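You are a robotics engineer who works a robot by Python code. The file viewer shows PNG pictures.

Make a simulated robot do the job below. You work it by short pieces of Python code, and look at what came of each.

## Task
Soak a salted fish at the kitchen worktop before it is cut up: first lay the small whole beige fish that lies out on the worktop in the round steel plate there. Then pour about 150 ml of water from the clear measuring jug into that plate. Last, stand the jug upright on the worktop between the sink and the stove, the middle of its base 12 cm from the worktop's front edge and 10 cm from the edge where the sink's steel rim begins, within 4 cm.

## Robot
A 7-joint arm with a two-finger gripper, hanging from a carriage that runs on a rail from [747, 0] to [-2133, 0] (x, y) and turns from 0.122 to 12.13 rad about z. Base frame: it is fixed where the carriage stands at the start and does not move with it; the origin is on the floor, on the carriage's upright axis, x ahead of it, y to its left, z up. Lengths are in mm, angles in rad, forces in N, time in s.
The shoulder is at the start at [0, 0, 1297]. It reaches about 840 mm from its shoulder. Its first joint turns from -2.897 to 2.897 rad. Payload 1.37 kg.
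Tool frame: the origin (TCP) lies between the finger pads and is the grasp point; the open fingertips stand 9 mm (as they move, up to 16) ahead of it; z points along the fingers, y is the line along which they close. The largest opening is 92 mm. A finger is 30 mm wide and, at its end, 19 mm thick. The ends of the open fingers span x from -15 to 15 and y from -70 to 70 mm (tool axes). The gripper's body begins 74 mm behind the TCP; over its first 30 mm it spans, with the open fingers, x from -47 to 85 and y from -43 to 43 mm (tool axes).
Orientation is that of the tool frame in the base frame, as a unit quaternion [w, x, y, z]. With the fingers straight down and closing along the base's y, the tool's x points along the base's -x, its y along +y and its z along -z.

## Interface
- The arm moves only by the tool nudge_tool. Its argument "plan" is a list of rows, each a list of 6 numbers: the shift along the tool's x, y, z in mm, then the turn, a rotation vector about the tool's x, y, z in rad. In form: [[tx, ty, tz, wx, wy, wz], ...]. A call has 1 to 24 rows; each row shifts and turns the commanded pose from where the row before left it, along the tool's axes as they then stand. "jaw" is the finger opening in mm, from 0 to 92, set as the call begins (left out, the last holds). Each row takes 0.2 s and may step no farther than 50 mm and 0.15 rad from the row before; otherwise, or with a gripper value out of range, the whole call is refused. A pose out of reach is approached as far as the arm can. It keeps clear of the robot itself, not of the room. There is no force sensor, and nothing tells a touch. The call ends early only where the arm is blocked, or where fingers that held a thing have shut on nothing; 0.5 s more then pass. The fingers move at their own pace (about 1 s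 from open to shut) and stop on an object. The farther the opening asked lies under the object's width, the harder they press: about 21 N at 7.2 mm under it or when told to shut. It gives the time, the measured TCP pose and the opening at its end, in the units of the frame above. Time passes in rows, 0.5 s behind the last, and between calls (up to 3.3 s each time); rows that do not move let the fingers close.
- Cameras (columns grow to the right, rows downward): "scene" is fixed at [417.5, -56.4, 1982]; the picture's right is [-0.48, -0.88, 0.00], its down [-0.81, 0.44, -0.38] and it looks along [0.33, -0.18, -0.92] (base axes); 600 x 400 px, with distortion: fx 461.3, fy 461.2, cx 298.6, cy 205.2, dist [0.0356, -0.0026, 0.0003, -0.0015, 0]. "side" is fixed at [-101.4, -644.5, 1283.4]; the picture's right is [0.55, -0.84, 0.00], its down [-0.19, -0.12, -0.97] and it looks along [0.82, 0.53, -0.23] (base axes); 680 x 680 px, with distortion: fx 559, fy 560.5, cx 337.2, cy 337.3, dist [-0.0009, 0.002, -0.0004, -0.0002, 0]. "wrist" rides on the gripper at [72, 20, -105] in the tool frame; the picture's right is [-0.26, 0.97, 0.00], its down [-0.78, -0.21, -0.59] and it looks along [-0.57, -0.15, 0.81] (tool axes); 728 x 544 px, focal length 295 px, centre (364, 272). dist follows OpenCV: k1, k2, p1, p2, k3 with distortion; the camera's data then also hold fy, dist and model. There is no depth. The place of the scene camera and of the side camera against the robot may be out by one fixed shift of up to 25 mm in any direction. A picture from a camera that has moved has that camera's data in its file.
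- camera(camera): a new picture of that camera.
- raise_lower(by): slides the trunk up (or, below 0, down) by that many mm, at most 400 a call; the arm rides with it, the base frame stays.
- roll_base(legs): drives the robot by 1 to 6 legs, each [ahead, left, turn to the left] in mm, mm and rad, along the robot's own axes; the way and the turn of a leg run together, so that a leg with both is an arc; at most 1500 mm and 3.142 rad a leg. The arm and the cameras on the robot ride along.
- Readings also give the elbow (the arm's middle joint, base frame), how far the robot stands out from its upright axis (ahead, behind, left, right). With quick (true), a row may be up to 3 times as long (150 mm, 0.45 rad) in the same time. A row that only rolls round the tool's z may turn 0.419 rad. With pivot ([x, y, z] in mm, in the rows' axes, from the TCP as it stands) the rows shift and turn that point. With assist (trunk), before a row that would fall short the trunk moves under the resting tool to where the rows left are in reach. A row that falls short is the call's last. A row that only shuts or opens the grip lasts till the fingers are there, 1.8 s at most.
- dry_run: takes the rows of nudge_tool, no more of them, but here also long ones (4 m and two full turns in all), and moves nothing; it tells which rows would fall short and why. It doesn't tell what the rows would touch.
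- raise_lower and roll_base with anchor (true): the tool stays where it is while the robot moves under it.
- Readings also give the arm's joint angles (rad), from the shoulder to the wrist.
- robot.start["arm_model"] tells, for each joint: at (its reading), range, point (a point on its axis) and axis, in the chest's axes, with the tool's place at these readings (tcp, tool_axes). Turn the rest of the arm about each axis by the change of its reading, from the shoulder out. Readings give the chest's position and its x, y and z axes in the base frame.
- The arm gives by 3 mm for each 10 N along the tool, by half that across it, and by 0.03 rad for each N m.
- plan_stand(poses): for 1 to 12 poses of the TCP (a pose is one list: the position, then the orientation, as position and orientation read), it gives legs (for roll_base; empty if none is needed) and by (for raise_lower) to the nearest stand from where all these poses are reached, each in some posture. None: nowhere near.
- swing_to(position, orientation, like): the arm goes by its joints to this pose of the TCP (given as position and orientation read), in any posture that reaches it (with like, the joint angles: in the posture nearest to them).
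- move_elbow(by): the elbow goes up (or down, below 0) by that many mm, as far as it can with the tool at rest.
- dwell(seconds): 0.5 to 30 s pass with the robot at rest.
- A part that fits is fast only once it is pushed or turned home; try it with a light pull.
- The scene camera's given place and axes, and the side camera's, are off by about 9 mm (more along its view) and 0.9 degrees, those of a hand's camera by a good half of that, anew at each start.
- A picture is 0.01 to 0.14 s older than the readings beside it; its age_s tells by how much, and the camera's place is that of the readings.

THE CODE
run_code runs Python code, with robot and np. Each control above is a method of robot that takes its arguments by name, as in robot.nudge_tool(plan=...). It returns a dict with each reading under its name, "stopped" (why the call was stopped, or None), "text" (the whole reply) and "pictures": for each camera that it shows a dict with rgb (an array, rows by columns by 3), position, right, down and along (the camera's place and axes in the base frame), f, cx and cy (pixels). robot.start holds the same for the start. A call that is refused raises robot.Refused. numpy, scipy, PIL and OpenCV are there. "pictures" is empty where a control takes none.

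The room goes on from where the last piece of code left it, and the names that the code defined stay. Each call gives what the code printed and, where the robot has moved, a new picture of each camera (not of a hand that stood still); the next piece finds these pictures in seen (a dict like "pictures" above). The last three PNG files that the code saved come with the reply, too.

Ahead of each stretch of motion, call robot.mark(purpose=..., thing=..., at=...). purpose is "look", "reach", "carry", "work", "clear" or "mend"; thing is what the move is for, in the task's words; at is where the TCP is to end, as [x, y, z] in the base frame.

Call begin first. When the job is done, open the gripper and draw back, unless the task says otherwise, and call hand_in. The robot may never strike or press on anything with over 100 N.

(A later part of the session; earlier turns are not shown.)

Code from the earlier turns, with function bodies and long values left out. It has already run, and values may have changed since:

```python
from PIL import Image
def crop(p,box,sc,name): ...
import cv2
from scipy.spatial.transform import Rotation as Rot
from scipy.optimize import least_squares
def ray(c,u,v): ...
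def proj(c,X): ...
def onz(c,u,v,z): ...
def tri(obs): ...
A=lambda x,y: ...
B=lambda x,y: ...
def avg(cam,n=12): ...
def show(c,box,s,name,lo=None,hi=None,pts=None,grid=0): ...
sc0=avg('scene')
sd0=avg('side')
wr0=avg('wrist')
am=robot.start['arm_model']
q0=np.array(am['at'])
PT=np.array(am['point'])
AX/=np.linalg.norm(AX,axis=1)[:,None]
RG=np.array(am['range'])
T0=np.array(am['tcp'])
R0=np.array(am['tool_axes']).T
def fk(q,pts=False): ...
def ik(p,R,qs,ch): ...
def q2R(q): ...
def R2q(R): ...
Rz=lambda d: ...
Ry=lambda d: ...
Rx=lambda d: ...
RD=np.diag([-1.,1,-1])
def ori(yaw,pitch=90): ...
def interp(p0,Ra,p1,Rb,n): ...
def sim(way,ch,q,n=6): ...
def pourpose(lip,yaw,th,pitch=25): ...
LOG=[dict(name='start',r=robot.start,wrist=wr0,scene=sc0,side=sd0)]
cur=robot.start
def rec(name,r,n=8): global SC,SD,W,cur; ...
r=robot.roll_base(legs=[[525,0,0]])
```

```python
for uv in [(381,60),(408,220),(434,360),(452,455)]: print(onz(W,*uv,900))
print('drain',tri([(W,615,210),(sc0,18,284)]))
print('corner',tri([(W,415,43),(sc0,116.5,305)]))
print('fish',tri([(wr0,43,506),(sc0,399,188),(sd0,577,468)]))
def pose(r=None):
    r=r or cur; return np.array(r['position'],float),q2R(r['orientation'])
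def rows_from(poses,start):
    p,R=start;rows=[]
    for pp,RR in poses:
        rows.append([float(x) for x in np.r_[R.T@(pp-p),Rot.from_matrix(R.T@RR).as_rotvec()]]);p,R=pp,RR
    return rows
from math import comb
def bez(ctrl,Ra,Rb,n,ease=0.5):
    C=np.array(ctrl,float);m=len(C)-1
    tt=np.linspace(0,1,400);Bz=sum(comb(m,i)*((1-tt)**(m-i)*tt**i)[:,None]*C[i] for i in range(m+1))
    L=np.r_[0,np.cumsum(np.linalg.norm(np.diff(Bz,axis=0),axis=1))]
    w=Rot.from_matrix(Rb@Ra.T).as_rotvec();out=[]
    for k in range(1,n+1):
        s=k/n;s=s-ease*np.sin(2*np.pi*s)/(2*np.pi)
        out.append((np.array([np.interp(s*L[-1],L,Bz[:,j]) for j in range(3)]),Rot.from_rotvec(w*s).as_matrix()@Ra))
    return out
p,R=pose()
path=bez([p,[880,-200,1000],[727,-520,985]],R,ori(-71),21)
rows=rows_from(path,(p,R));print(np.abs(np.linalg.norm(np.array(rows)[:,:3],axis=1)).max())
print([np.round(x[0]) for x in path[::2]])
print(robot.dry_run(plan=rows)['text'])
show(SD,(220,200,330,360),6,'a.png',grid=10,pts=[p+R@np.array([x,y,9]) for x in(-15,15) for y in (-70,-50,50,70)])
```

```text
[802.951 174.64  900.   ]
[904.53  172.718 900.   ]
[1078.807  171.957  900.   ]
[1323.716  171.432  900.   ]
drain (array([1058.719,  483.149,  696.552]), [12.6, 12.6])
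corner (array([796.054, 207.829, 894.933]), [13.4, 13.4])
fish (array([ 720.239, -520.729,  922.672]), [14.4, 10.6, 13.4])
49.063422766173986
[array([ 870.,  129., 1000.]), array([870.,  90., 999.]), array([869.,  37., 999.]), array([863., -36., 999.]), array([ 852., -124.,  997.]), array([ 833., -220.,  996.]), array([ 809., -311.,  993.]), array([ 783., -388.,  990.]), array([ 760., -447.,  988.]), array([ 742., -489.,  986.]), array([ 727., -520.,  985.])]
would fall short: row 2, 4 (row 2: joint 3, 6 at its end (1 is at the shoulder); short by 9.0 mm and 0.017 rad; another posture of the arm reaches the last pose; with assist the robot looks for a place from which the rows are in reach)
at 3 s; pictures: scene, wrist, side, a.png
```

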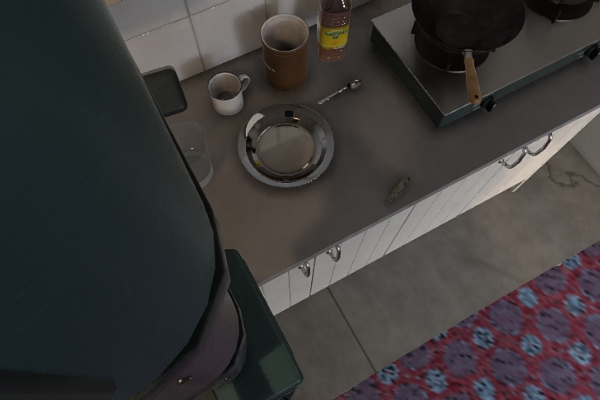

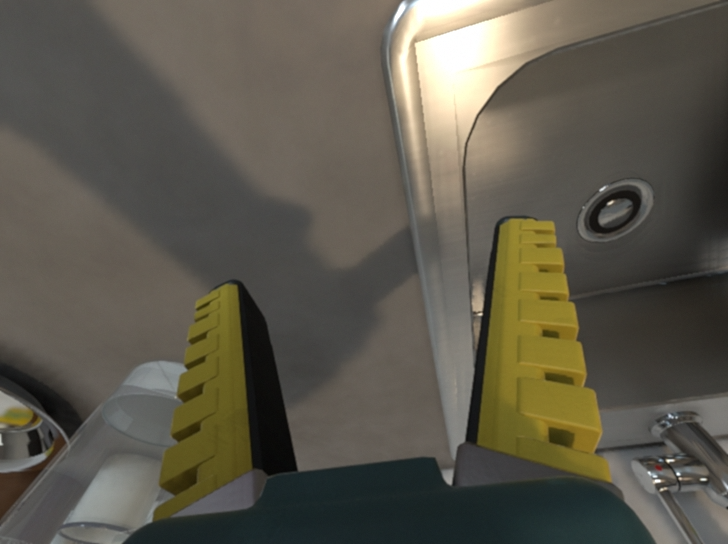

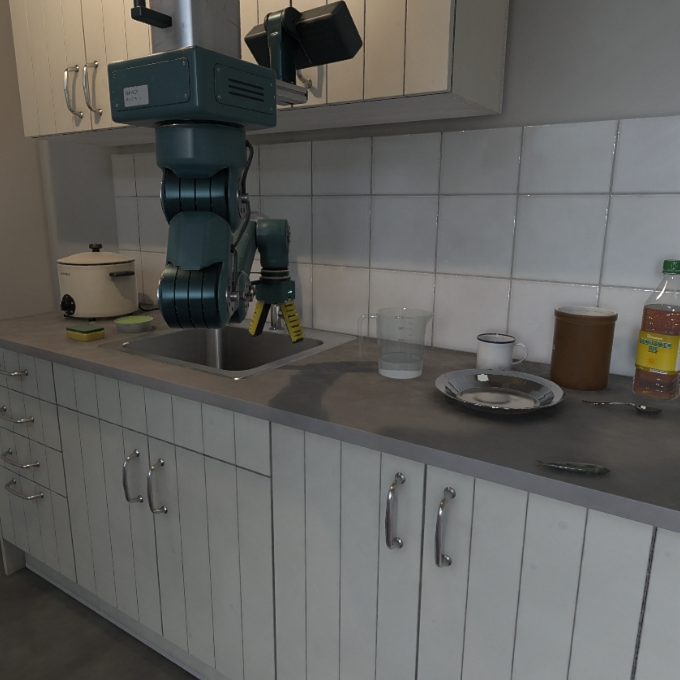

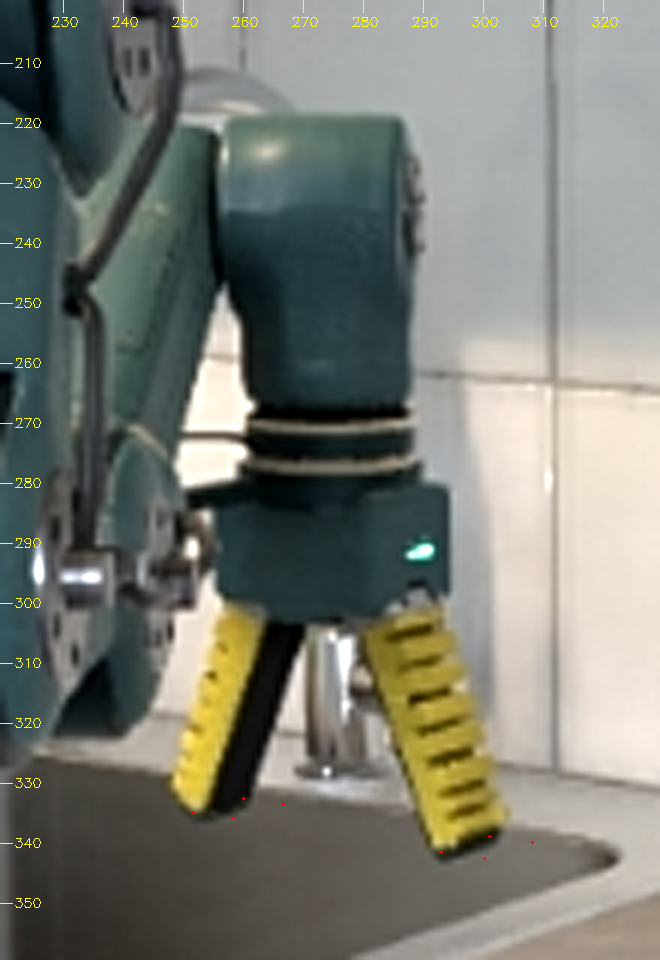

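```python
path=bez([p,[875,-150,985],[728,-532,985]],R,ori(-71),22)
n=len(path)
path=[(pp,Ry(-3.0*np.sin(np.pi*min(1,(k+1)/12)))@RR) for k,(pp,RR) in enumerate(path)]
rows=rows_from(path,(p,R))
d=robot.dry_run(plan=rows);print(d['text'], {k:v for k,v in d.items() if k not in('text','pictures')})
if 'would fall short' not in d['text']:
    robot.mark(purpose='reach',thing='small beige fish',at=[728,-532,917])
    r=robot.nudge_tool(plan=rows,jaw=52)
    CMD=path[-1]
    rec('abovefish',r)
    show(W,(0,0,728,544),2,'c.png',grid=50,lo=0,hi=200)
```

```text
every row is in reach {'stopped': None, 'every row is in reach': ''}
time: 8.2
position: [728.4, -529.8, 984.9]
orientation: [0.0, 0.582, 0.813, 0.001]
grip_width: 53.1
joint angles: [1.115, 0.803, 0.665, 0.222, 0.002, -1.691, 0.136]
elbow: [646.8, -241.7, 1209.3]
joints allow a turn about the tool's z of: [2.793, -3.142]
trunk travel left (down, up): [-336.0, 324.0]
robot x, y, heading: [528.7, 0.3, 0.012]
stands out: [303.0, 94.0, 109.0, 583.0]
chest position: [529.1, -0.2, 1296.1]
chest axes: [[0.9999, 0.0104, 0.0], [-0.0104, 0.9999, 0.0], [0.0, 0.0, 1.0]]
at 8 s; pictures: scene, wrist, side, c.png
```

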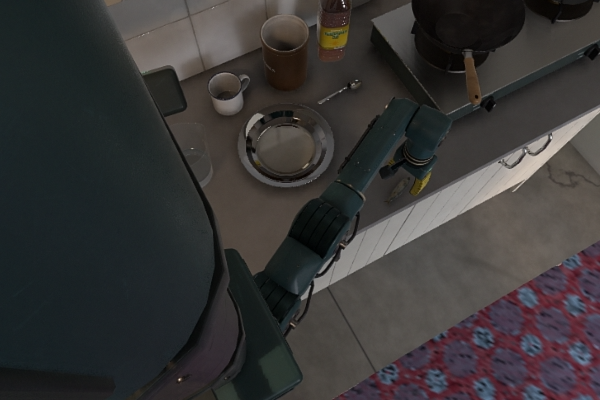

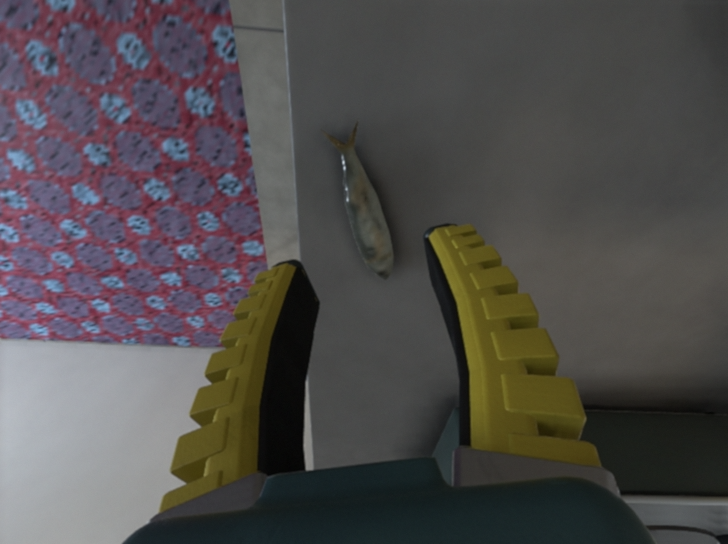

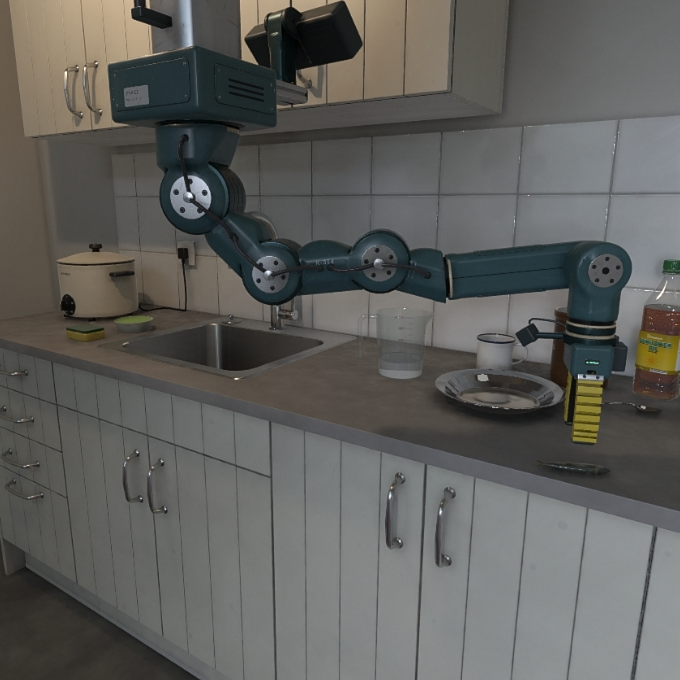

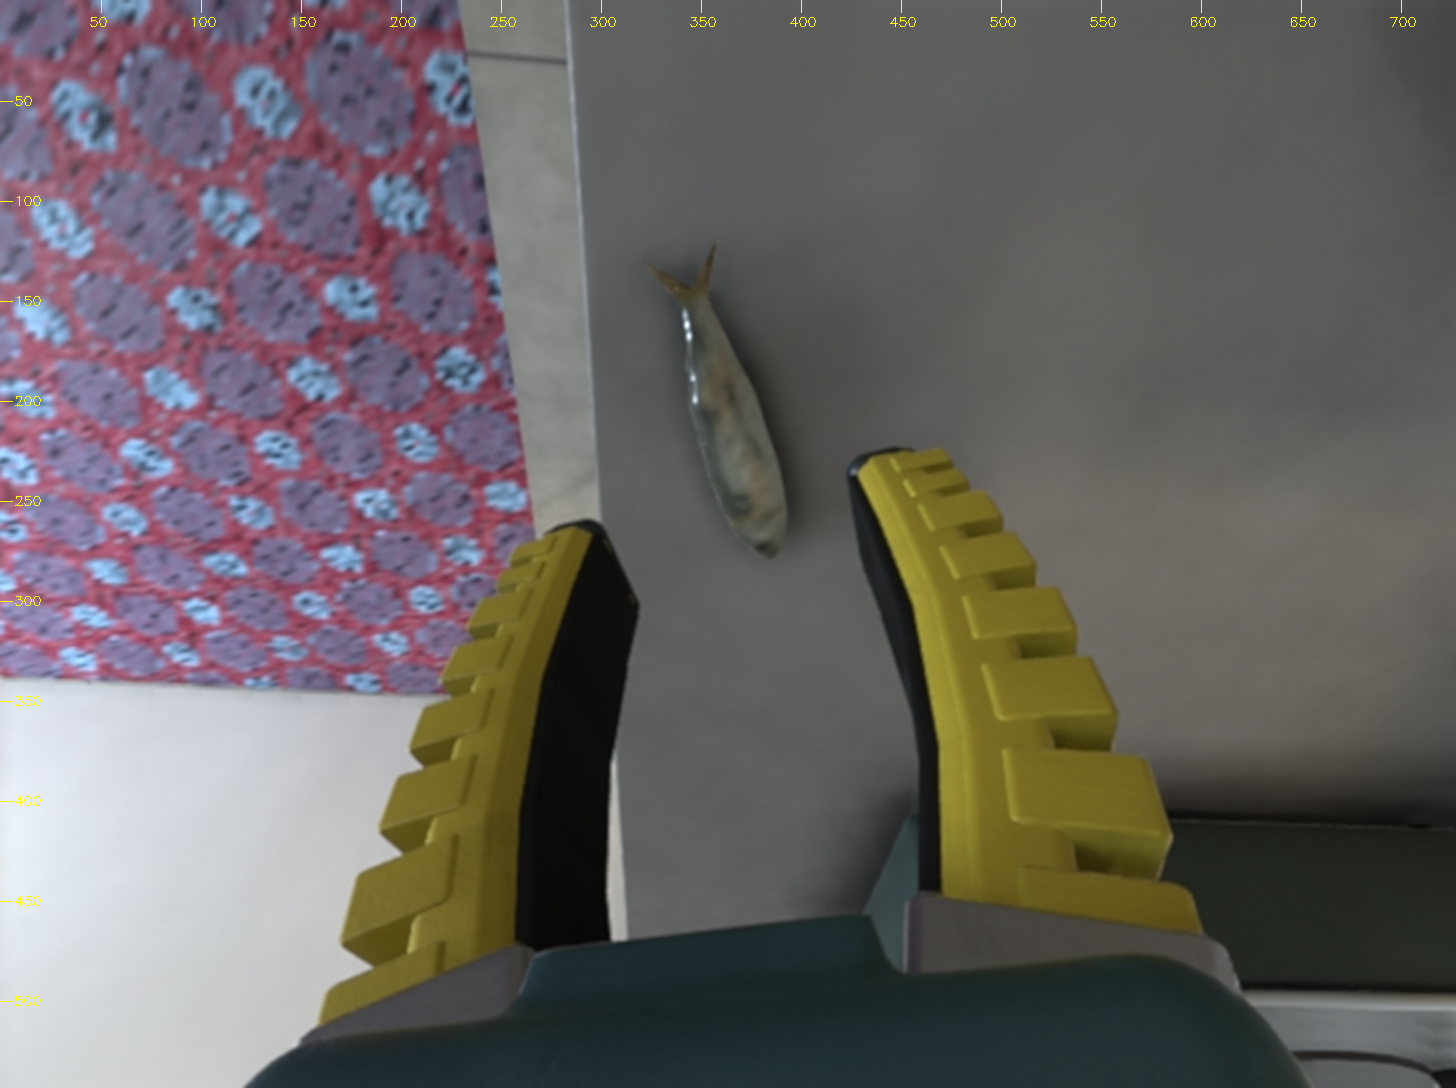

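```python
p,R=pose()
tp=[p+R@np.array([x,y,z]) for x in(-15,15) for y in (-26.5,26.5) for z in (0,15)]
show(SD,(510,320,640,490),7,'a.png',grid=10,pts=tp)
show(W,(230,100,500,330),5,'b.png',grid=20,pts=tp)
show(SD,(150,160,650,320),3,'c.png',grid=20)
print({k:v for k,v in W.items() if k not in('rgb','f32')})
for L in LOG:
    p_,R_=pose(L['r']);c=L['wrist'];print(R_.T@(c['position']-p_),R_.T@c['right'],R_.T@c['along'])
```

```text
{'position': array([ 725.2, -455.6, 1089.5]), 'right': array([0.998, 0.065, 0.002]), 'down': array([ 0.051, -0.807,  0.589]), 'along': array([ 0.04 , -0.588, -0.808]), 'f': 294.6, 'cx': 364.0, 'cy': 272.0, 'age_s': 0.086}
[  71.963   18.544 -104.5  ] [-0.264  0.965 -0.   ] [-0.57  -0.156  0.807]
[  70.207   20.602 -104.46 ] [-0.263  0.965 -0.001] [-0.571 -0.155  0.806]
[  71.393   21.059 -104.483] [-0.26   0.965 -0.001] [-0.57  -0.153  0.807]
at 8 s; pictures: a.png, b.png, c.png
```

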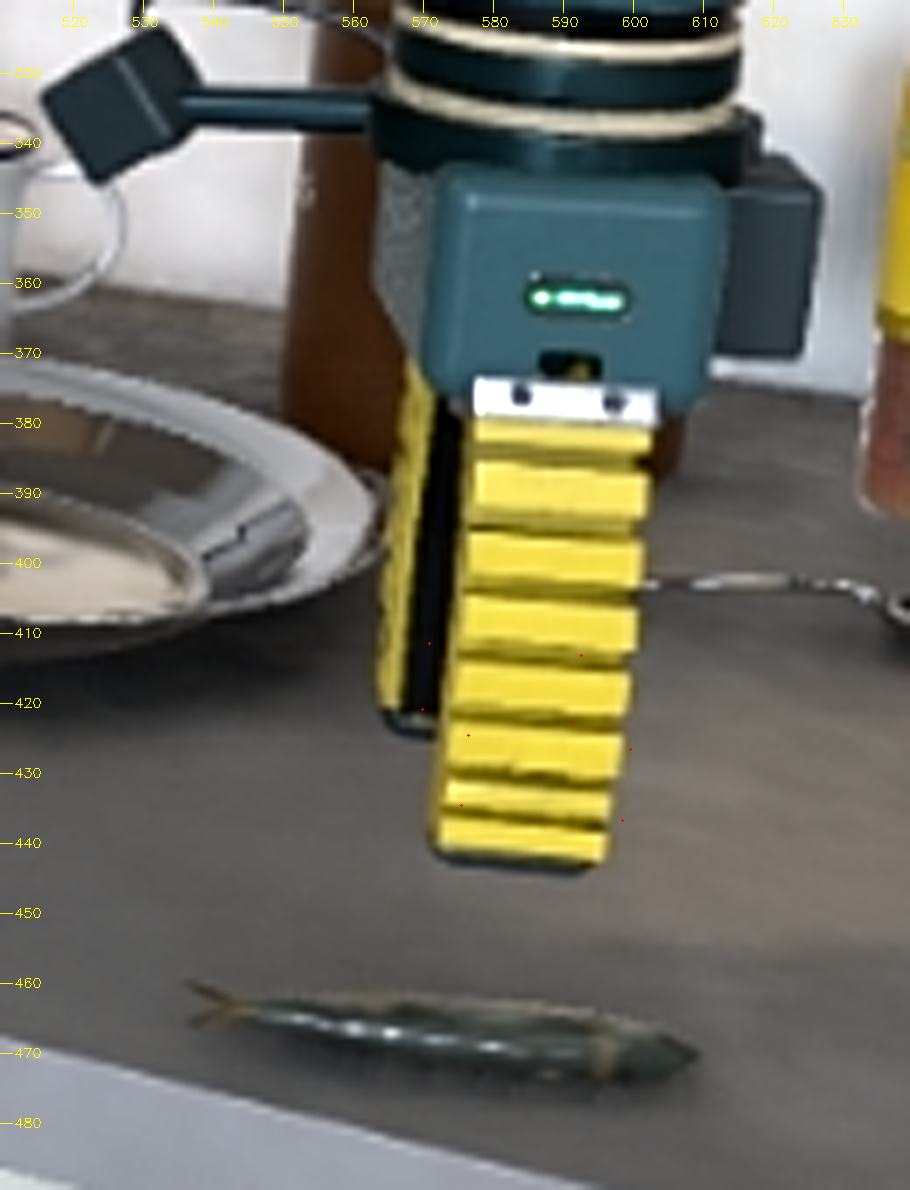

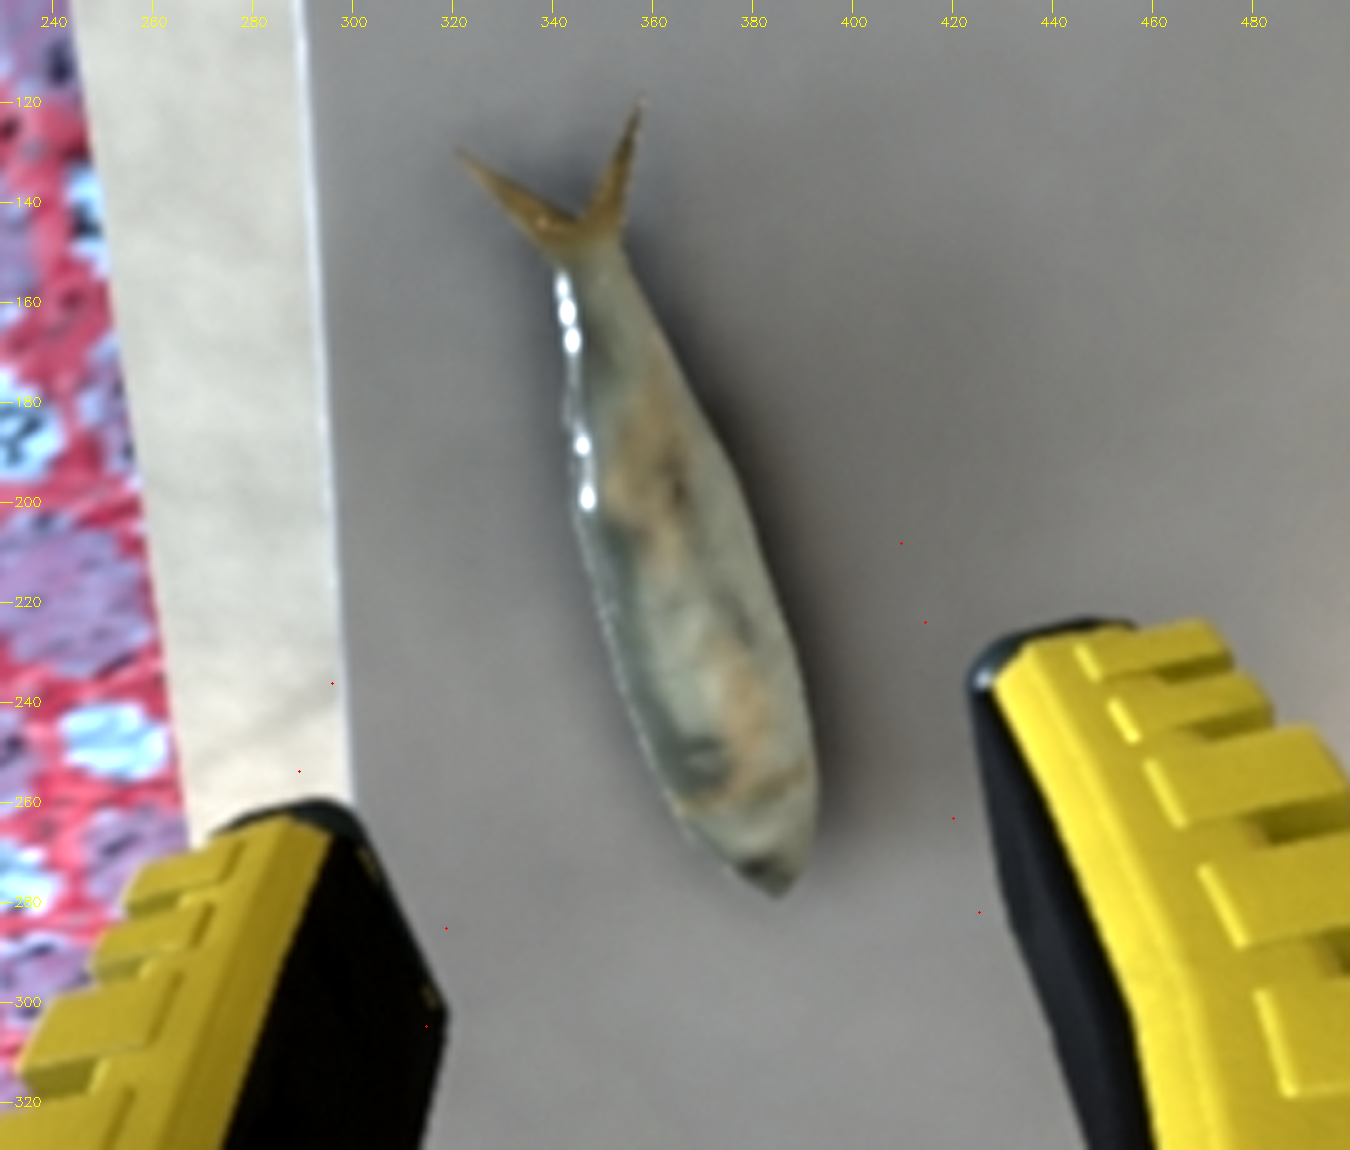

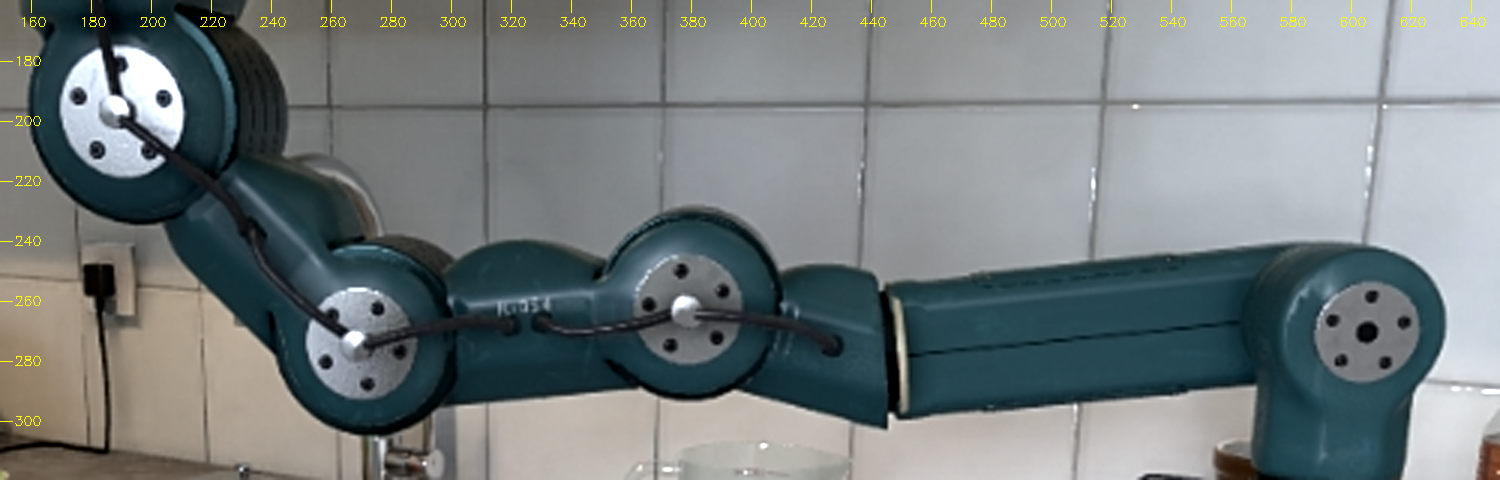

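```python
W0,W1,W2=[L['wrist'] for L in LOG]
def tiles(items,name,h=14,s=9,cols=5):
    T=[]
    for lab,c,u,v in items:
        im=cv2.warpAffine(c['f32'],np.array([[s,0,-(u-h)*s],[0,s,-(v-h)*s]],float),(2*h*s+1,2*h*s+1),flags=cv2.INTER_CUBIC)
        lo,hi=np.percentile(im,[.5,99.5]);im=np.ascontiguousarray(np.clip((im-lo)/(hi-lo)*255,0,255).astype(np.uint8))
        m=h*s
        for a,b in (((m-14,m),(m-4,m)),((m+4,m),(m+14,m)),((m,m-14),(m,m-4)),((m,m+4),(m,m+14))): cv2.line(im,a,b,(255,0,0),1)
        cv2.putText(im,f'{lab} {u:.1f},{v:.1f}',(3,14),0,0.45,(0,255,0),1);T.append(im)
    while len(T)%cols:T.append(np.zeros_like(T[0]))
    Image.fromarray(np.vstack([np.hstack(T[i:i+cols]) for i in range(0,len(T),cols)])).save(name)
tiles([('T',sd0,271,477),('T',W0,367.5,360),('T',sc0,229,339),('nose',sc0,409.4,176.9),('tail',sc0,387,202),
('floorl',W0,212,141),('floorl',sc0,376,373),('floorl',W2,233,25),('sinkc',W1,415,43),('sinkc',sc0,116.5,305),
('drain',W1,615,210),('drain',sc0,18,284),('red',W1,658,467),('red',sd0,287.5,315.5),('fish',W0,43,506),
('hdl',W0,593.5,296),('hdl',sd0,160,462),('hdl',sc0,101.5,385),('hdl2',W0,164,435),('hdl2',sd0,399,478)],'a.png')
show(sc0,(270,180,450,310),7,'b.png',grid=10)
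show(SC,(360,90,470,210),8,'c.png',grid=10)
```

```text
at 8 s; pictures: a.png, b.png, c.png
```

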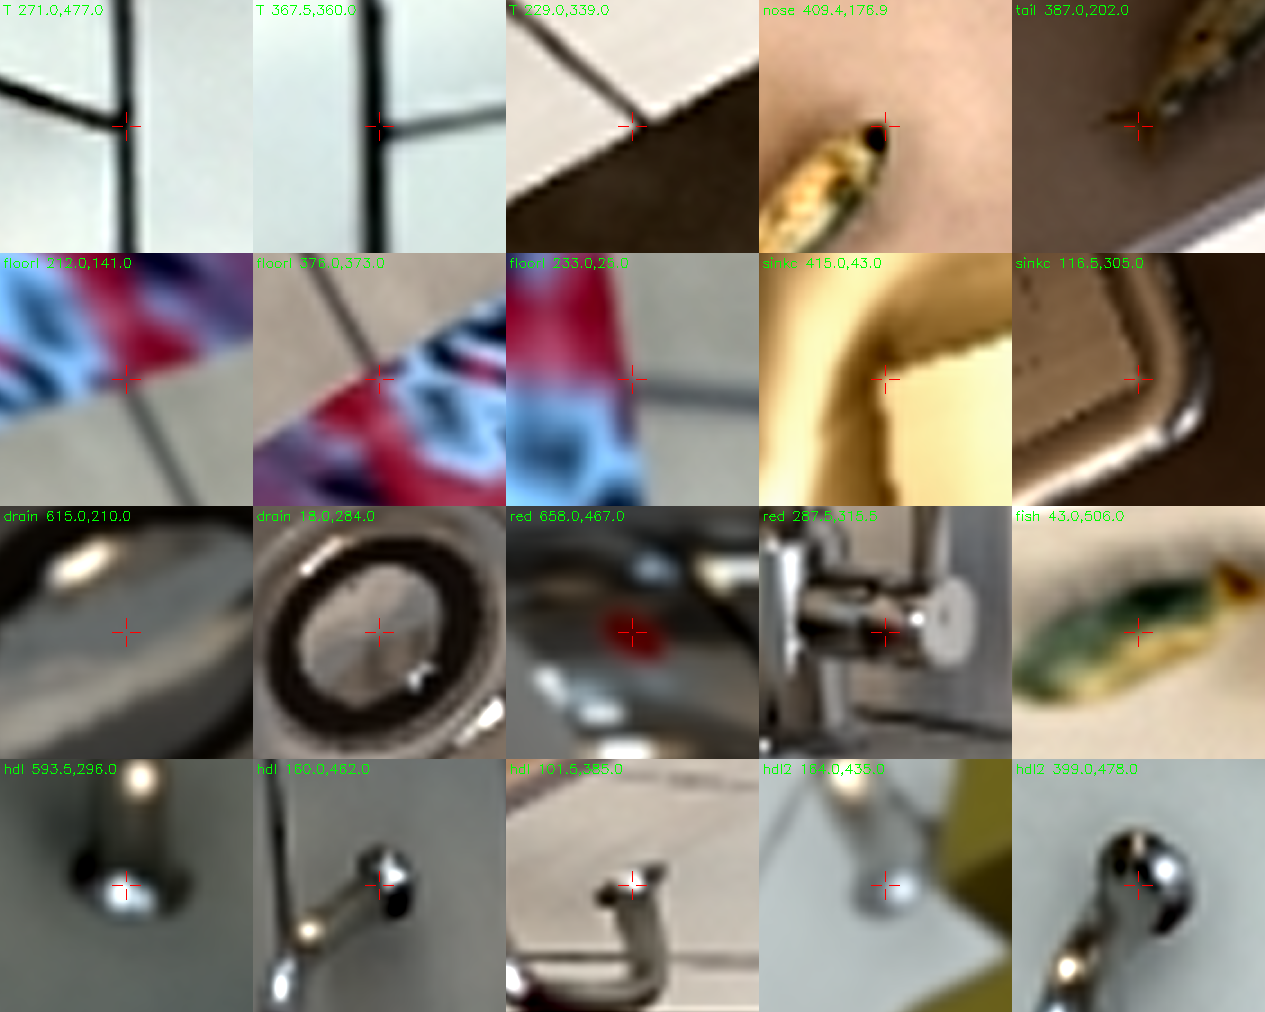

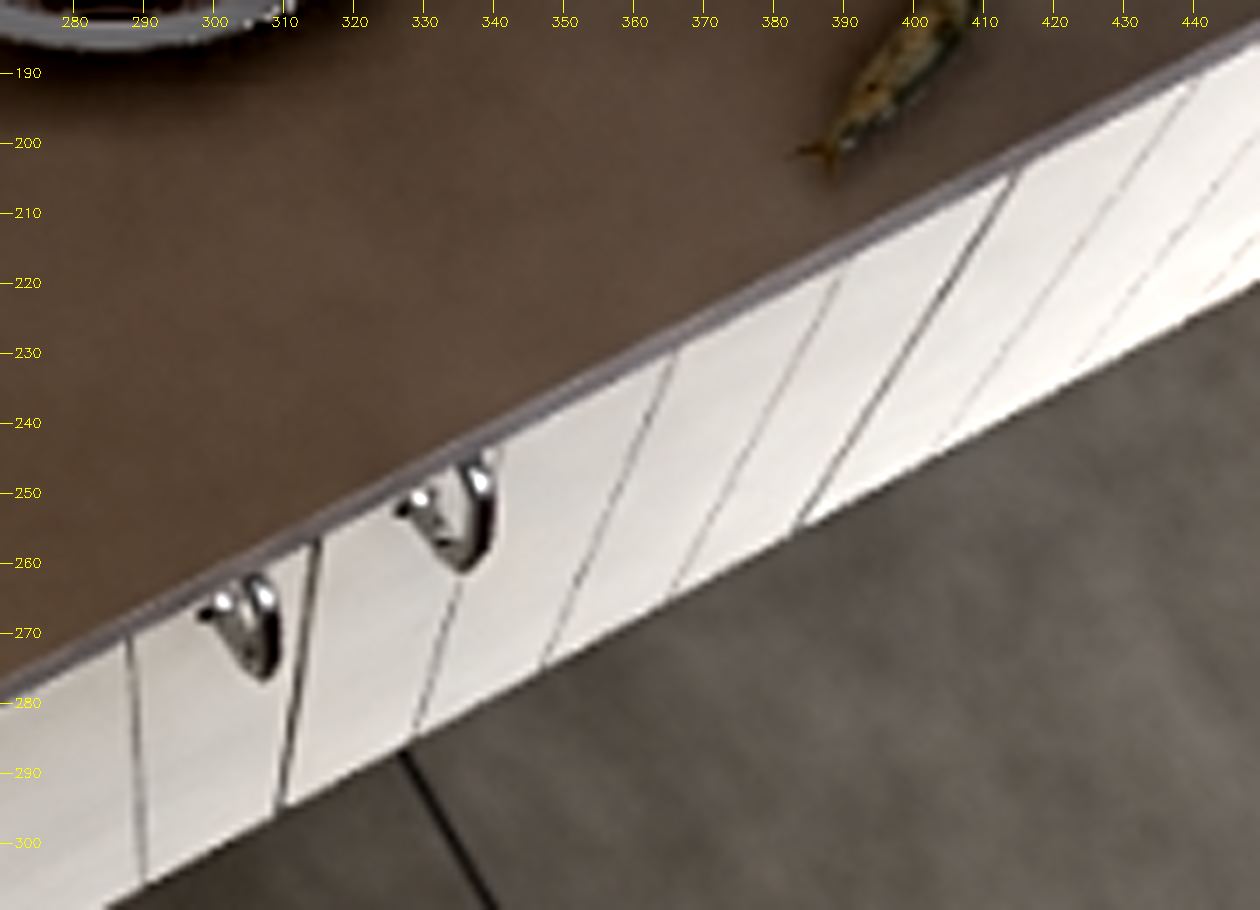

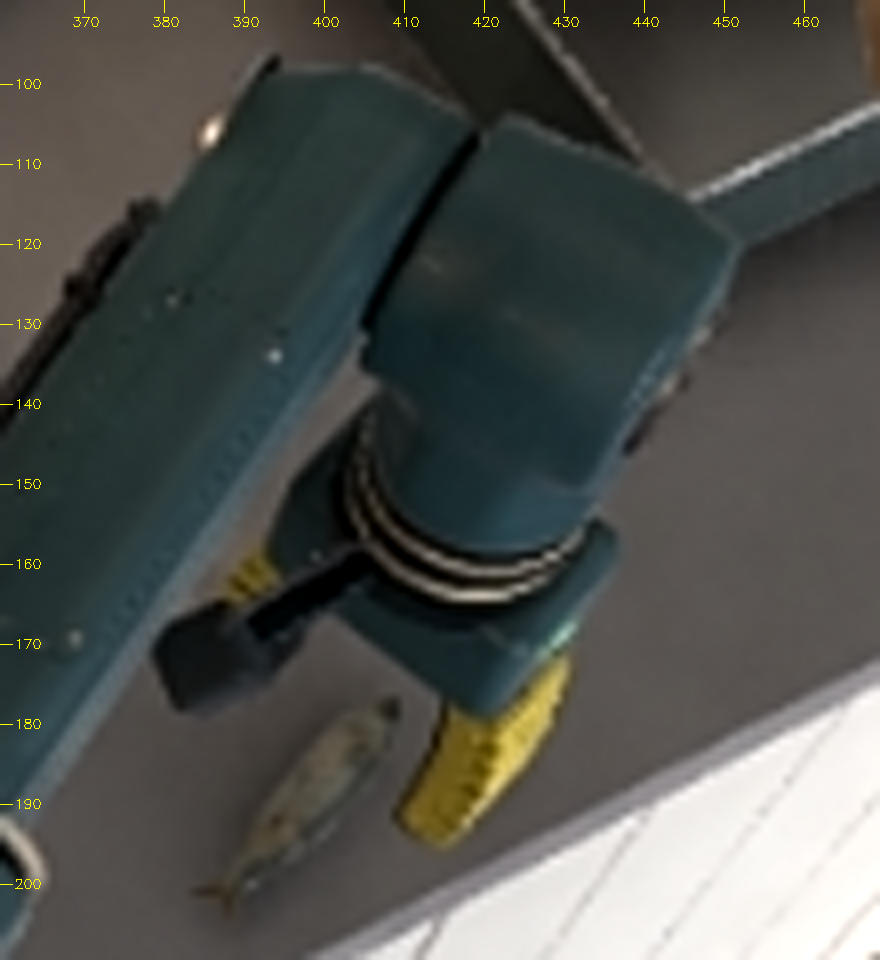

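```python
from scipy.ndimage import map_coordinates, gaussian_filter
def camR(c):
    M=np.stack([c['right'],c['down'],c['along']],1);U,_,Vt=np.linalg.svd(M);return U@Vt
# nominal mount
Rm=camR(dict(right=np.array([-0.2618,0.9651,0]),down=np.array([-0.7789,-0.2113,-0.5906]),along=np.array([-0.57,-0.1545,0.807])));pm=np.array([71.8,19.8,-104.6])
def toolpose(c):
    R=camR(c)@Rm.T;return np.array(c['position'])-R@pm,R
def fastproj(c,o,R,X):
    Y=(np.atleast_2d(X)-o)@R;x=Y[:,0]/Y[:,2];y=Y[:,1]/Y[:,2]
    if 'dist' in c:
        k1,k2,p1,p2,_=c['dist'];r2=x*x+y*y;f=1+k1*r2+k2*r2*r2
        x,y=x*f+2*p1*x*y+p2*(r2+2*x*x),y*f+p1*(r2+2*y*y)+2*p2*x*y
    return np.stack([c['f']*x+c['cx'],c.get('fy',c['f'])*y+c['cy']],1)
def edge(c,a,b,n=5,w=4,mode='grad'):
    g=c['f32'];a=np.array(a,float);b=np.array(b,float);t=(b-a)/np.linalg.norm(b-a);nn=np.array([-t[1],t[0]]);out=[]
    ss=np.arange(-w,w+.01,.1)
    for s in np.linspace(0,1,n):
        P_=a+(b-a)*s;G=P_+ss[:,None,None]*nn+np.arange(-5,6)[None,:,None]*t
        pr=np.stack([map_coordinates(g[...,k],[G[...,1],G[...,0]],order=1,mode='nearest').mean(1) for k in range(3)],1)
        pr=gaussian_filter(pr,(4,0),mode='nearest')
        sc_=np.linalg.norm(np.gradient(pr,axis=0),axis=1) if mode=='grad' else (-pr.sum(1) if mode=='dark' else pr.sum(1))
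        out.append(P_+ss[np.argmax(sc_)]*nn)
    return np.array(out)
CAM={'sc':sc0,'sd':sd0,0:W0,1:W1,2:W2}
PTS={'nose':[(2,385,278.5),('sd',609.5,470),('sc',409.2,176.9)],'t1':[(2,321,129),('sd',536.3,466)],'t2':[(2,358.5,118.5),('sd',535.8,459.7)],
 'fork':[(2,345.5,146),('sd',543,463.5),('sc',387.8,201.2),(0,54,500.3)],'T':[('sd',271,477.2),(0,367,361)],
 'fl':[(0,212,141.8),('sc',375.3,372.3),(2,233.2,26)],'sinkc':[(1,414.5,42.5),('sc',116.8,305.3)],'drain':[(1,615,210),('sc',17.3,284.5)],
 'hdl':[(0,593.8,295.5),('sd',160.8,462),('sc',101.3,385)],'hdl2':[(0,164.5,435.3),('sd',400,477.8)]}
# carpet matches
def rect(c,z=4,x0=-150,y0=-1900,s=4,nx=170,ny=560):
    gx,gy=np.meshgrid(x0+s*np.arange(nx),y0+s*np.arange(ny));X=np.stack([gx.ravel(),gy.ravel(),np.full(gx.size,z)],1)
    uv=fastproj(c,np.array(c['position']),camR(c),X).reshape(ny,nx,2).astype(np.float32)
    return cv2.remap(c['f32'],uv[...,0],uv[...,1],cv2.INTER_LINEAR),uv
RC={k:rect(CAM[k]) for k in ('sc',0,2)}
Image.fromarray(np.hstack([RC[k][0] for k in RC]).astype(np.uint8)).save('a.png')
cnt=0
for ref,others in (('sc',(0,2)),(0,(2,))):
  for iy in range(40,520,70):
    for ix in (50,100,135):
        h=14;t=RC[ref][0][iy-h:iy+h+1,ix-h:ix+h+1]
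        if t.min()<1 or t.std()<10: continue
        ob=[(ref,*RC[ref][1][iy,ix])]
        for o in others:
            H=h+17;S=RC[o][0][iy-H:iy+H+1,ix-H:ix+H+1]
            m=cv2.matchTemplate(S,t,cv2.TM_CCOEFF_NORMED);_,mx,_,(a,b)=cv2.minMaxLoc(m)
            if mx>0.8 and 0<a<m.shape[1]-1 and 0<b<m.shape[0]-1:
                da=.5*(m[b,a-1]-m[b,a+1])/(m[b,a-1]-2*mx+m[b,a+1]);db=.5*(m[b-1,a]-m[b+1,a])/(m[b-1,a]-2*mx+m[b+1,a])
                ob.append((o,*[float(map_coordinates(RC[o][1][...,k],[[iy+b-17+db],[ix+a-17+da]],order=1)[0]) for k in (0,1)]))
        if len(ob)>1: PTS['carp%d'%cnt]=ob;cnt+=1
print(cnt)
# lines: (cam, pixels, axis, name1, name2)
LINES=[('sd',edge(sd0,(110,365.5),(670,508),5,3),1,'xe','zt'),('sc',edge(sc0,(50,394),(440,186),4,2),1,'xe','zt'),(2,edge(W2,(283,10),(298,240),3,3,'bright'),1,'xe','zt'),
 (0,edge(W0,(10,495),(150,478),2,4),1,'xe','zt'),(0,edge(W0,(320,456),(440,440),2,4),1,'xe','zt'),(0,edge(W0,(610,417),(720,403),2,4),1,'xe','zt'),
 (1,edge(W1,(386,100),(444,410),4,4),0,'ys','zt'),('sc',edge(sc0,(66,157),(119,288),4,2.5),0,'ys','zt'),('sd',edge(sd0,(255,374.5),(345,341.5),3,2),0,'ys','zt'),
 ('sd',edge(sd0,(270,430),(275,660),3,3,'dark'),2,'xd','yd1'),(0,edge(W0,(364.5,235),(368,415),3,3,'dark'),2,'xd','yd1'),('sc',edge(sc0,(209,320),(227,335.5),2,3,'dark'),2,'xd','yd1'),
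 ('sd',edge(sd0,(426,475),(417,670),3,3,'dark'),2,'xd','yd2'),('sc',edge(sc0,(314,262),(310,290),2,2,'dark'),2,'xd','yd2'),
 ('sd',edge(sd0,(654,535),(632,670),3,3,'dark'),2,'xd','yd3'),('sc',edge(sc0,(411,211),(387,249),2,2,'dark'),2,'xd','yd3')]
PRI={}
def par(n,v,s): PRI[n]=(np.atleast_1d(np.array(v,float)),np.atleast_1d(np.array(s,float))*np.ones(np.size(v)))
for k in('sc','sd'): par(k+'p',[0,0,0],15);par(k+'r',[0,0,0],0.012)
par('wp',[0,0,0],4);par('wr',[0,0,0],0.006)
for i in range(3): par('tp%d'%i,[0,0,0],0.8);par('tr%d'%i,[0,0,0],0.002)
for n,v in dict(xe=690,zt=900,ys=175,xd=710,yd1=30,yd2=-290,yd3=-620).items(): par(n,v,100)
for n,ob in PTS.items():
    X,_=tri([(CAM[o[0]],o[1],o[2]) for o in ob])
    if n.startswith('carp') or n=='fl': X=onz(CAM[ob[0][0]],ob[0][1],ob[0][2],4);par(n,X,[200,200,3])
    else: par(n,X,200)
# tool-fixed points
par('led',[0,-43,-90],[1,5,30]);par('tipN',[0,-38,14],[.7,5,2]);par('cube',[78,22,-114],[6,6,6])
TOBS=[('led',0,'sd',64,336.2),('led',1,'sd',289.5,291.3),('led',2,'sd',592,362.2),('led',2,'sc',430,169),('tipN',2,'sd',583.5,443.3),('tipN',2,'sc',412.5,193.8),('cube',2,'sd',527,334.5),('cube',2,'sc',387,171.8)]
par('d6',38,10);par('d2',58,10);par('d3',52,10);par('d4',48,10)
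JOBS=[(5,'d6',0,'sd',62,249.7),(5,'d6',2,'sd',605.3,270.3),(5,'d6',2,'sc',443.5,137.5),(1,'d2',2,'sd',190.2,196.5),(2,'d3',2,'sd',269.8,273.8),(3,'d4',2,'sd',379.2,262.8)]
par('f53',[26.5,12],[1.5,2.5]);par('f92',[48,4],[3,3]);par('fw',14.7,.5);par('fb',[18,-70],[10,5])
FOBS=[('f53',1,-1,298.5,262),('f53',-1,-1,319,302),('f53',1,1,423.5,233),('f53',-1,1,430.5,282),('f92',1,-1,239,282),('f92',-1,-1,265.5,321),('f92',1,1,496,222),('fb',1,-1,257.5,470.5),('fb',1,1,470.5,445.5)]
def unpack(x):
    d={};i=0
    for n,(v,s) in PRI.items(): d[n]=v+s*x[i:i+len(v)];i+=len(v)
    return d
rv=lambda w:cv2.Rodrigues(np.array(w,float))[0]
def solveBA():
    base={k:(np.array(c['position'],float),camR(c)) for k,c in CAM.items() if isinstance(k,str)}
    tb={k:toolpose(c) for k,c in CAM.items() if not isinstance(k,str)}
    JP={}
    for j,dn,i,cam,u,v in JOBS:
        r=LOG[i]['r'];q=np.array(r['joint angles']);pp,RR,L=fk(q,1);C=np.array(r['chest axes']).T
        ax=Rot.from_rotvec(AX[0]*(q[0]-q0[0])).apply(AX[1])
        if j==5: JP[(j,i)]=(np.array([0,0,-223.]),Rot.from_rotvec([0,0,-(q[6]-q0[6])]).apply(R0.T@AX[5]))
        else: JP[(j,i)]=(C@L[j]+r['chest position'],C@ax)
    def cams(d):
        C={k:(base[k][0]+d[k+'p'],rv(d[k+'r'])@base[k][1]) for k in base};T={}
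        Rw=rv(d['wr'])@Rm;pw=pm+d['wp']
        for i,(pp,RR) in tb.items():
            T[i]=(pp+d['tp%d'%i],rv(d['tr%d'%i])@RR);C[i]=(T[i][0]+T[i][1]@pw,T[i][1]@Rw)
        return C,T,pw,Rw
    def res(x,verbose=False):
        d=unpack(x);C,T,pw,Rw=cams(d);out=[x];lab=[]
        def add(n,e,s): out.append(np.ravel(e)/s);lab.append((n,e))
        for n,ob in PTS.items():
            for k,u,v in ob: add((n,k),fastproj(CAM[k],*C[k],d[n])[0]-(u,v),.7)
        for k,px,ax,a,b in LINES:
            X=np.zeros(3);X[[i for i in range(3) if i!=ax]]=d[a][0],d[b][0];nn=np.cross(X-C[k][0],np.eye(3)[ax])@C[k][1];nn/=np.linalg.norm(nn[:2])
            add((a,b,k),UND[id(px)]@nn*CAM[k]['f'],.7)
        for n,i,k,u,v in TOBS: add((n,i,k),fastproj(CAM[k],*C[k],T[i][0]+T[i][1]@d[n])[0]-(u,v),.6)
        for j,dn,i,k,u,v in JOBS:
            X=JP[(j,i)][0]+JP[(j,i)][1]*d[dn][0]
            if j==5:X=T[i][0]+T[i][1]@X
            add((dn,i,k),fastproj(CAM[k],*C[k],X)[0]-(u,v),.7 if j==5 else 1.5)
        for n,sx,sy,u,v in FOBS: add((n,sx,sy),fastproj(W0,pw,Rw,np.array([sx*d['fw'][0],sy*d[n][0],d[n][1]]))[0]-(u,v),1.5)
        if verbose: print([(n,np.round(e,1).tolist()) for n,e in lab if np.abs(e).max()>1.3])
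        return np.concatenate(out)
    UND={}
    for k,px,*_ in LINES:
        c=CAM[k];rr=np.array([ray(c,*uv)[1]@np.stack([c['right'],c['down'],c['along']],1) for uv in px]);UND[id(px)]=rr/rr[:,2:]
    N=sum(len(v) for v,s in PRI.values())
    s=least_squares(res,np.zeros(N),loss='soft_l1',f_scale=2,x_scale='jac',max_nfev=30)
    res(s.x,True);d=unpack(s.x);sg=np.sqrt(np.diag(np.linalg.inv(s.jac.T@s.jac)));e=unpack(sg)
    for n in d:
        if not n.startswith(('carp','tr')): print(n,d[n],'+-',e[n]-PRI[n][0])
    return d,cams(d)
D,CC=solveBA()
```

```text
12
[(('hdl', 0), [-35.5, 3.9]), (('hdl', 'sd'), [-3.4, 1.2]), (('hdl', 'sc'), [-32.4, 0.5]), (('hdl2', 0), [-0.1, -1.3]), (('hdl2', 'sd'), [0.3, -1.4]), (('ys', 'zt', 1), [0.7, -2.3, 0.3, 0.9]), (('tipN', 2, 'sd'), [-1.8, 0.2]), (('tipN', 2, 'sc'), [2.0, -3.1]), (('d2', 2, 'sd'), [-0.3, 1.3]), (('f53', -1, -1), [0.9, 2.2])]
scp [ 10.03  -19.863  -0.467] +- [3.084 3.186 2.164]
scr [-0.004  0.001 -0.002] +- [0.002 0.003 0.002]
sdp [ 10.687 -10.615   2.456] +- [2.474 2.573 1.758]
sdr [-0.003 -0.003  0.007] +- [0.001 0.002 0.003]
wp [ 1.894 -2.502  9.31 ] +- [0.883 0.304 1.325]
wr [-0.009  0.006 -0.006] +- [0.002 0.002 0.002]
tp0 [ 0.984 -0.342 -0.406] +- [0.897 0.766 0.685]
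tp1 [-0.041  0.936  0.212] +- [0.758 0.888 0.742]
tp2 [-1.364 -0.182 -0.199] +- [1.013 0.748 0.659]
xe [685.875] +- [1.02]
zt [910.703] +- [1.117]
ys [173.467] +- [1.025]
xd [725.345] +- [1.685]
yd1 [47.063] +- [1.191]
yd2 [-297.191] +- [1.17]
yd3 [-642.07] +- [1.357]
nose [ 745.337 -575.282  917.46 ] +- [1.168 1.212 1.472]
t1 [ 702.446 -483.991  916.343] +- [1.072 1.049 1.457]
t2 [ 721.121 -477.828  917.262] +- [1.08  1.05  1.517]
fork [ 714.953 -491.209  916.545] +- [1.068 1.063 1.352]
T [725.305  46.902 736.444] +- [2.502 1.488 2.117]
fl [ 357.814 -398.609    3.544] +- [2.515 1.969 2.533]
sinkc [796.731 191.901 907.18 ] +- [1.23  1.389 6.398]
drain [1034.989  447.063  734.945] +- [4.581 4.864 7.406]
hdl [743.914 436.36  654.837] +- [22.641 38.059 19.311]
hdl2 [ 665.3   -281.054  857.472] +- [1.743 1.298 1.639]
led [  -0.363  -42.151 -102.779] +- [0.697 1.51  0.878]
tipN [ -0.256 -37.783  14.768] +- [0.676 2.827 1.351]
cube [  78.103   18.268 -121.602] +- [1.07  1.895 1.178]
d6 [34.558] +- [1.302]
d2 [54.51] +- [5.554]
d3 [47.366] +- [6.928]
d4 [45.466] +- [9.139]
f53 [26.757 10.359] +- [0.461 1.275]
f92 [53.451  5.432] +- [0.764 1.296]
fw [12.784] +- [0.347]
fb [ 21.557 -69.835] +- [0.354 1.179]
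at 8 s; pictures: a.png
```

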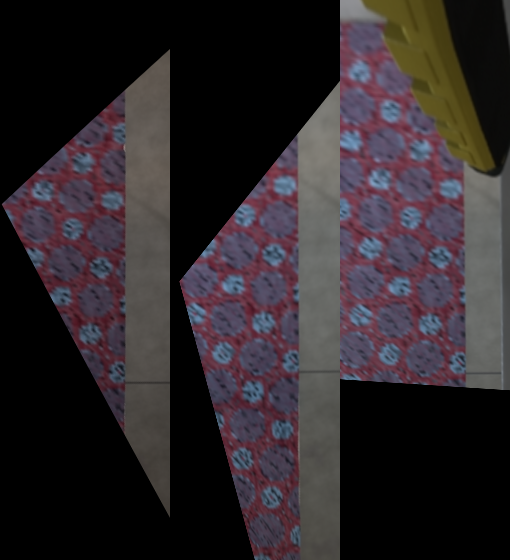

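```python
PTS.pop('hdl');PRI.pop('hdl');PTS.pop('hdl2');PRI.pop('hdl2')
TOBS=[t for t in TOBS if not(t[0]=='tipN' and t[2]=='sc')]
par('fw',13.5,1.5);par('f92',[52,5],[3,3]);par('cube',[78,22,-114],[8,8,8])
D,CC=solveBA()
def cal(c,kind):
    c=dict(c)
    if kind=='w':
        pp,RR=toolpose(c);o=pp+RR@CC[2];R_=RR@CC[3]
    else:o,R_=CC[0][kind]
    c.update(position=o,right=R_[:,0],down=R_[:,1],along=R_[:,2]);return c
scC,sdC,w2=cal(sc0,'sc'),cal(sd0,'sd'),cal(W2,'w')
ZT=D['zt'][0]
for a,b in [((345,203),(378,195)),((352,232),(387,223)),((360,254),(392,245))]:
    A_,B_=onz(w2,*a,ZT+6),onz(w2,*b,ZT+6);print((A_+B_)/2,np.linalg.norm(A_-B_))
def circ(c,r,n=72): 
    t=np.linspace(0,2*np.pi,n,endpoint=False);return np.array(c)+r*np.stack([np.cos(t),np.sin(t),0*t],1)
def fitcirc(obs,x0):
    def f(x):
        o=[]
        for c,pts in obs:
            uv=proj(c,circ(x[:3],x[3],1500));cen=uv.mean(0)
            for q in pts:
                i=np.argmin(np.linalg.norm(uv-q,axis=1));t=uv[(i+1)%len(uv)]-uv[i-1];t/=np.linalg.norm(t);o.append((q-uv[i])@np.array([t[1],-t[0]]))
        return o
    s=least_squares(f,x0,diff_step=1e-4);return s.x,np.round(s.fun,1)
print('plate rim',fitcirc([(scC,[A(471,340),A(858,338),A(664,173),A(664,511),A(540,471),A(800,464)]),(sdC,[B(380,455),B(900,495),B(570,395),B(700,557)])],[980,-340,940,115]))
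print('plate bottom',fitcirc([(scC,[A(548,355),A(781,355),A(665,260),A(665,453)]),(sdC,[B(475,500),B(792,535),B(600,474)])],[980,-340,915,70]))
print(toolpose(W2)[0],cur['position'],CMD[0])
```

```text
[(('ys', 'zt', 1), [0.8, -2.3, 0.1, 0.5]), (('f53', -1, -1), [0.5, 1.6]), (('f53', -1, 1), [0.8, -1.5])]
scp [ 12.413 -20.349  -4.582] +- [2.966 3.031 2.124]
scr [-0.003  0.002 -0.001] +- [0.002 0.002 0.002]
sdp [ 6.827 -5.941  2.154] +- [2.369 2.513 1.736]
sdr [-0.004 -0.004  0.001] +- [0.001 0.002 0.003]
wp [ 2.756 -2.458  7.806] +- [0.842 0.291 1.298]
wr [-0.009  0.008 -0.008] +- [0.002 0.002 0.002]
tp0 [ 0.392 -0.133 -0.324] +- [0.759 0.743 0.676]
tp1 [0.167 0.097 0.288] +- [0.759 0.74  0.75 ]
tp2 [-0.657  0.058 -0.328] +- [0.806 0.738 0.667]
xe [686.095] +- [0.846]
zt [910.499] +- [1.09]
ys [173.001] +- [0.903]
xd [727.545] +- [1.587]
yd1 [48.112] +- [1.151]
yd2 [-296.601] +- [1.137]
yd3 [-642.508] +- [1.302]
nose [ 746.356 -575.302  916.592] +- [0.994 1.177 1.459]
t1 [ 702.769 -483.137  915.529] +- [0.898 1.011 1.446]
t2 [ 721.676 -476.881  916.365] +- [0.899 1.017 1.508]
fork [ 715.531 -490.34   915.793] +- [0.886 1.019 1.298]
T [727.902  48.39  734.44 ] +- [2.472 1.467 2.116]
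fl [ 357.431 -397.434    3.47 ] +- [2.437 1.933 2.53 ]
sinkc [795.705 191.35  907.647] +- [1.194 1.271 6.201]
drain [1029.581  442.438  741.752] +- [4.44  4.761 7.263]
led [  -0.138  -42.203 -102.633] +- [0.683 1.382 0.866]
tipN [ -0.628 -42.105  13.19 ] +- [0.694 3.621 1.475]
cube [  78.718   18.285 -121.663] +- [1.013 1.756 1.178]
d6 [34.219] +- [1.335]
d2 [57.181] +- [5.505]
d3 [50.089] +- [6.886]
d4 [46.28] +- [9.141]
f53 [27.119 10.532] +- [0.454 1.248]
f92 [54.296  5.681] +- [0.736 1.265]
fw [12.663] +- [0.34]
fb [ 21.88  -70.811] +- [0.344 1.162]
[ 726.695 -518.963  916.499] 19.93047832718792
[ 732.887 -537.09   916.499] 22.549537195305877
[ 738.457 -552.692  916.499] 21.82758796972417
plate rim (array([ 970.487, -338.925,  938.616,  124.458]), array([-0.2,  0.3,  0.2, -0. ,  0. , -0.3,  0.3, -0. , -0.5, -0.3]))
plate bottom (array([ 973.014, -338.984,  910.37 ,   75.935]), array([-0.4, -0.2,  1.3,  1.1, -0.6, -0.7,  0.3]))
[ 729.899 -529.702  984.737] [728.4, -529.8, 984.9] [ 728. -532.  985.]
at 8 s; pictures: none, as the robot has not moved
```

```python
def est():
    p1,R1=pose();p2,R2=toolpose(W)
    return (p1+p2)/2,Rot.from_matrix([R1,R2]).mean().as_matrix()
def go(name,path,start=None,check=True,**kw):
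    global CMD
    rows=rows_from(path,start or est())
    if check:
        d=robot.dry_run(plan=rows)
        if 'every row is in reach' not in d['text']: print(d['text']);raise RuntimeError('not in reach')
    r=robot.nudge_tool(plan=rows,**kw);CMD=path[-1]
    if name: rec(name,r)
    if r['stopped']: print('STOPPED',r['stopped'])
    return r
p,R=est()
robot.mark(purpose='reach',thing='small beige fish',at=[732,-535,927])
go('atfish',bez([p,[732.3,-535.5,960],[732.3,-535.5,930]],R,ori(-70),5),jaw=37)
show(SD,(520,380,640,490),8,'a.png',grid=10)
show(W,(230,100,500,370),4,'b.png',grid=20)
```

```text
time: 9.6
position: [731.1, -537.2, 931.4]
orientation: [0.0, 0.575, 0.818, 0.001]
grip_width: 38.2
joint angles: [1.115, 0.888, 0.426, 0.244, 0.002, -1.56, 0.119]
elbow: [656.9, -252.3, 1192.1]
joints allow a turn about the tool's z of: [2.793, -2.967]
trunk travel left (down, up): [-336.0, 324.0]
robot x, y, heading: [528.7, 0.3, 0.012]
stands out: [303.0, 94.0, 109.0, 589.0]
chest position: [529.2, -0.2, 1296.1]
chest axes: [[0.9999, 0.0104, 0.0], [-0.0104, 0.9999, 0.0], [0.0, 0.0, 1.0]]
at 10 s; pictures: scene, wrist, side, a.png, b.png
```

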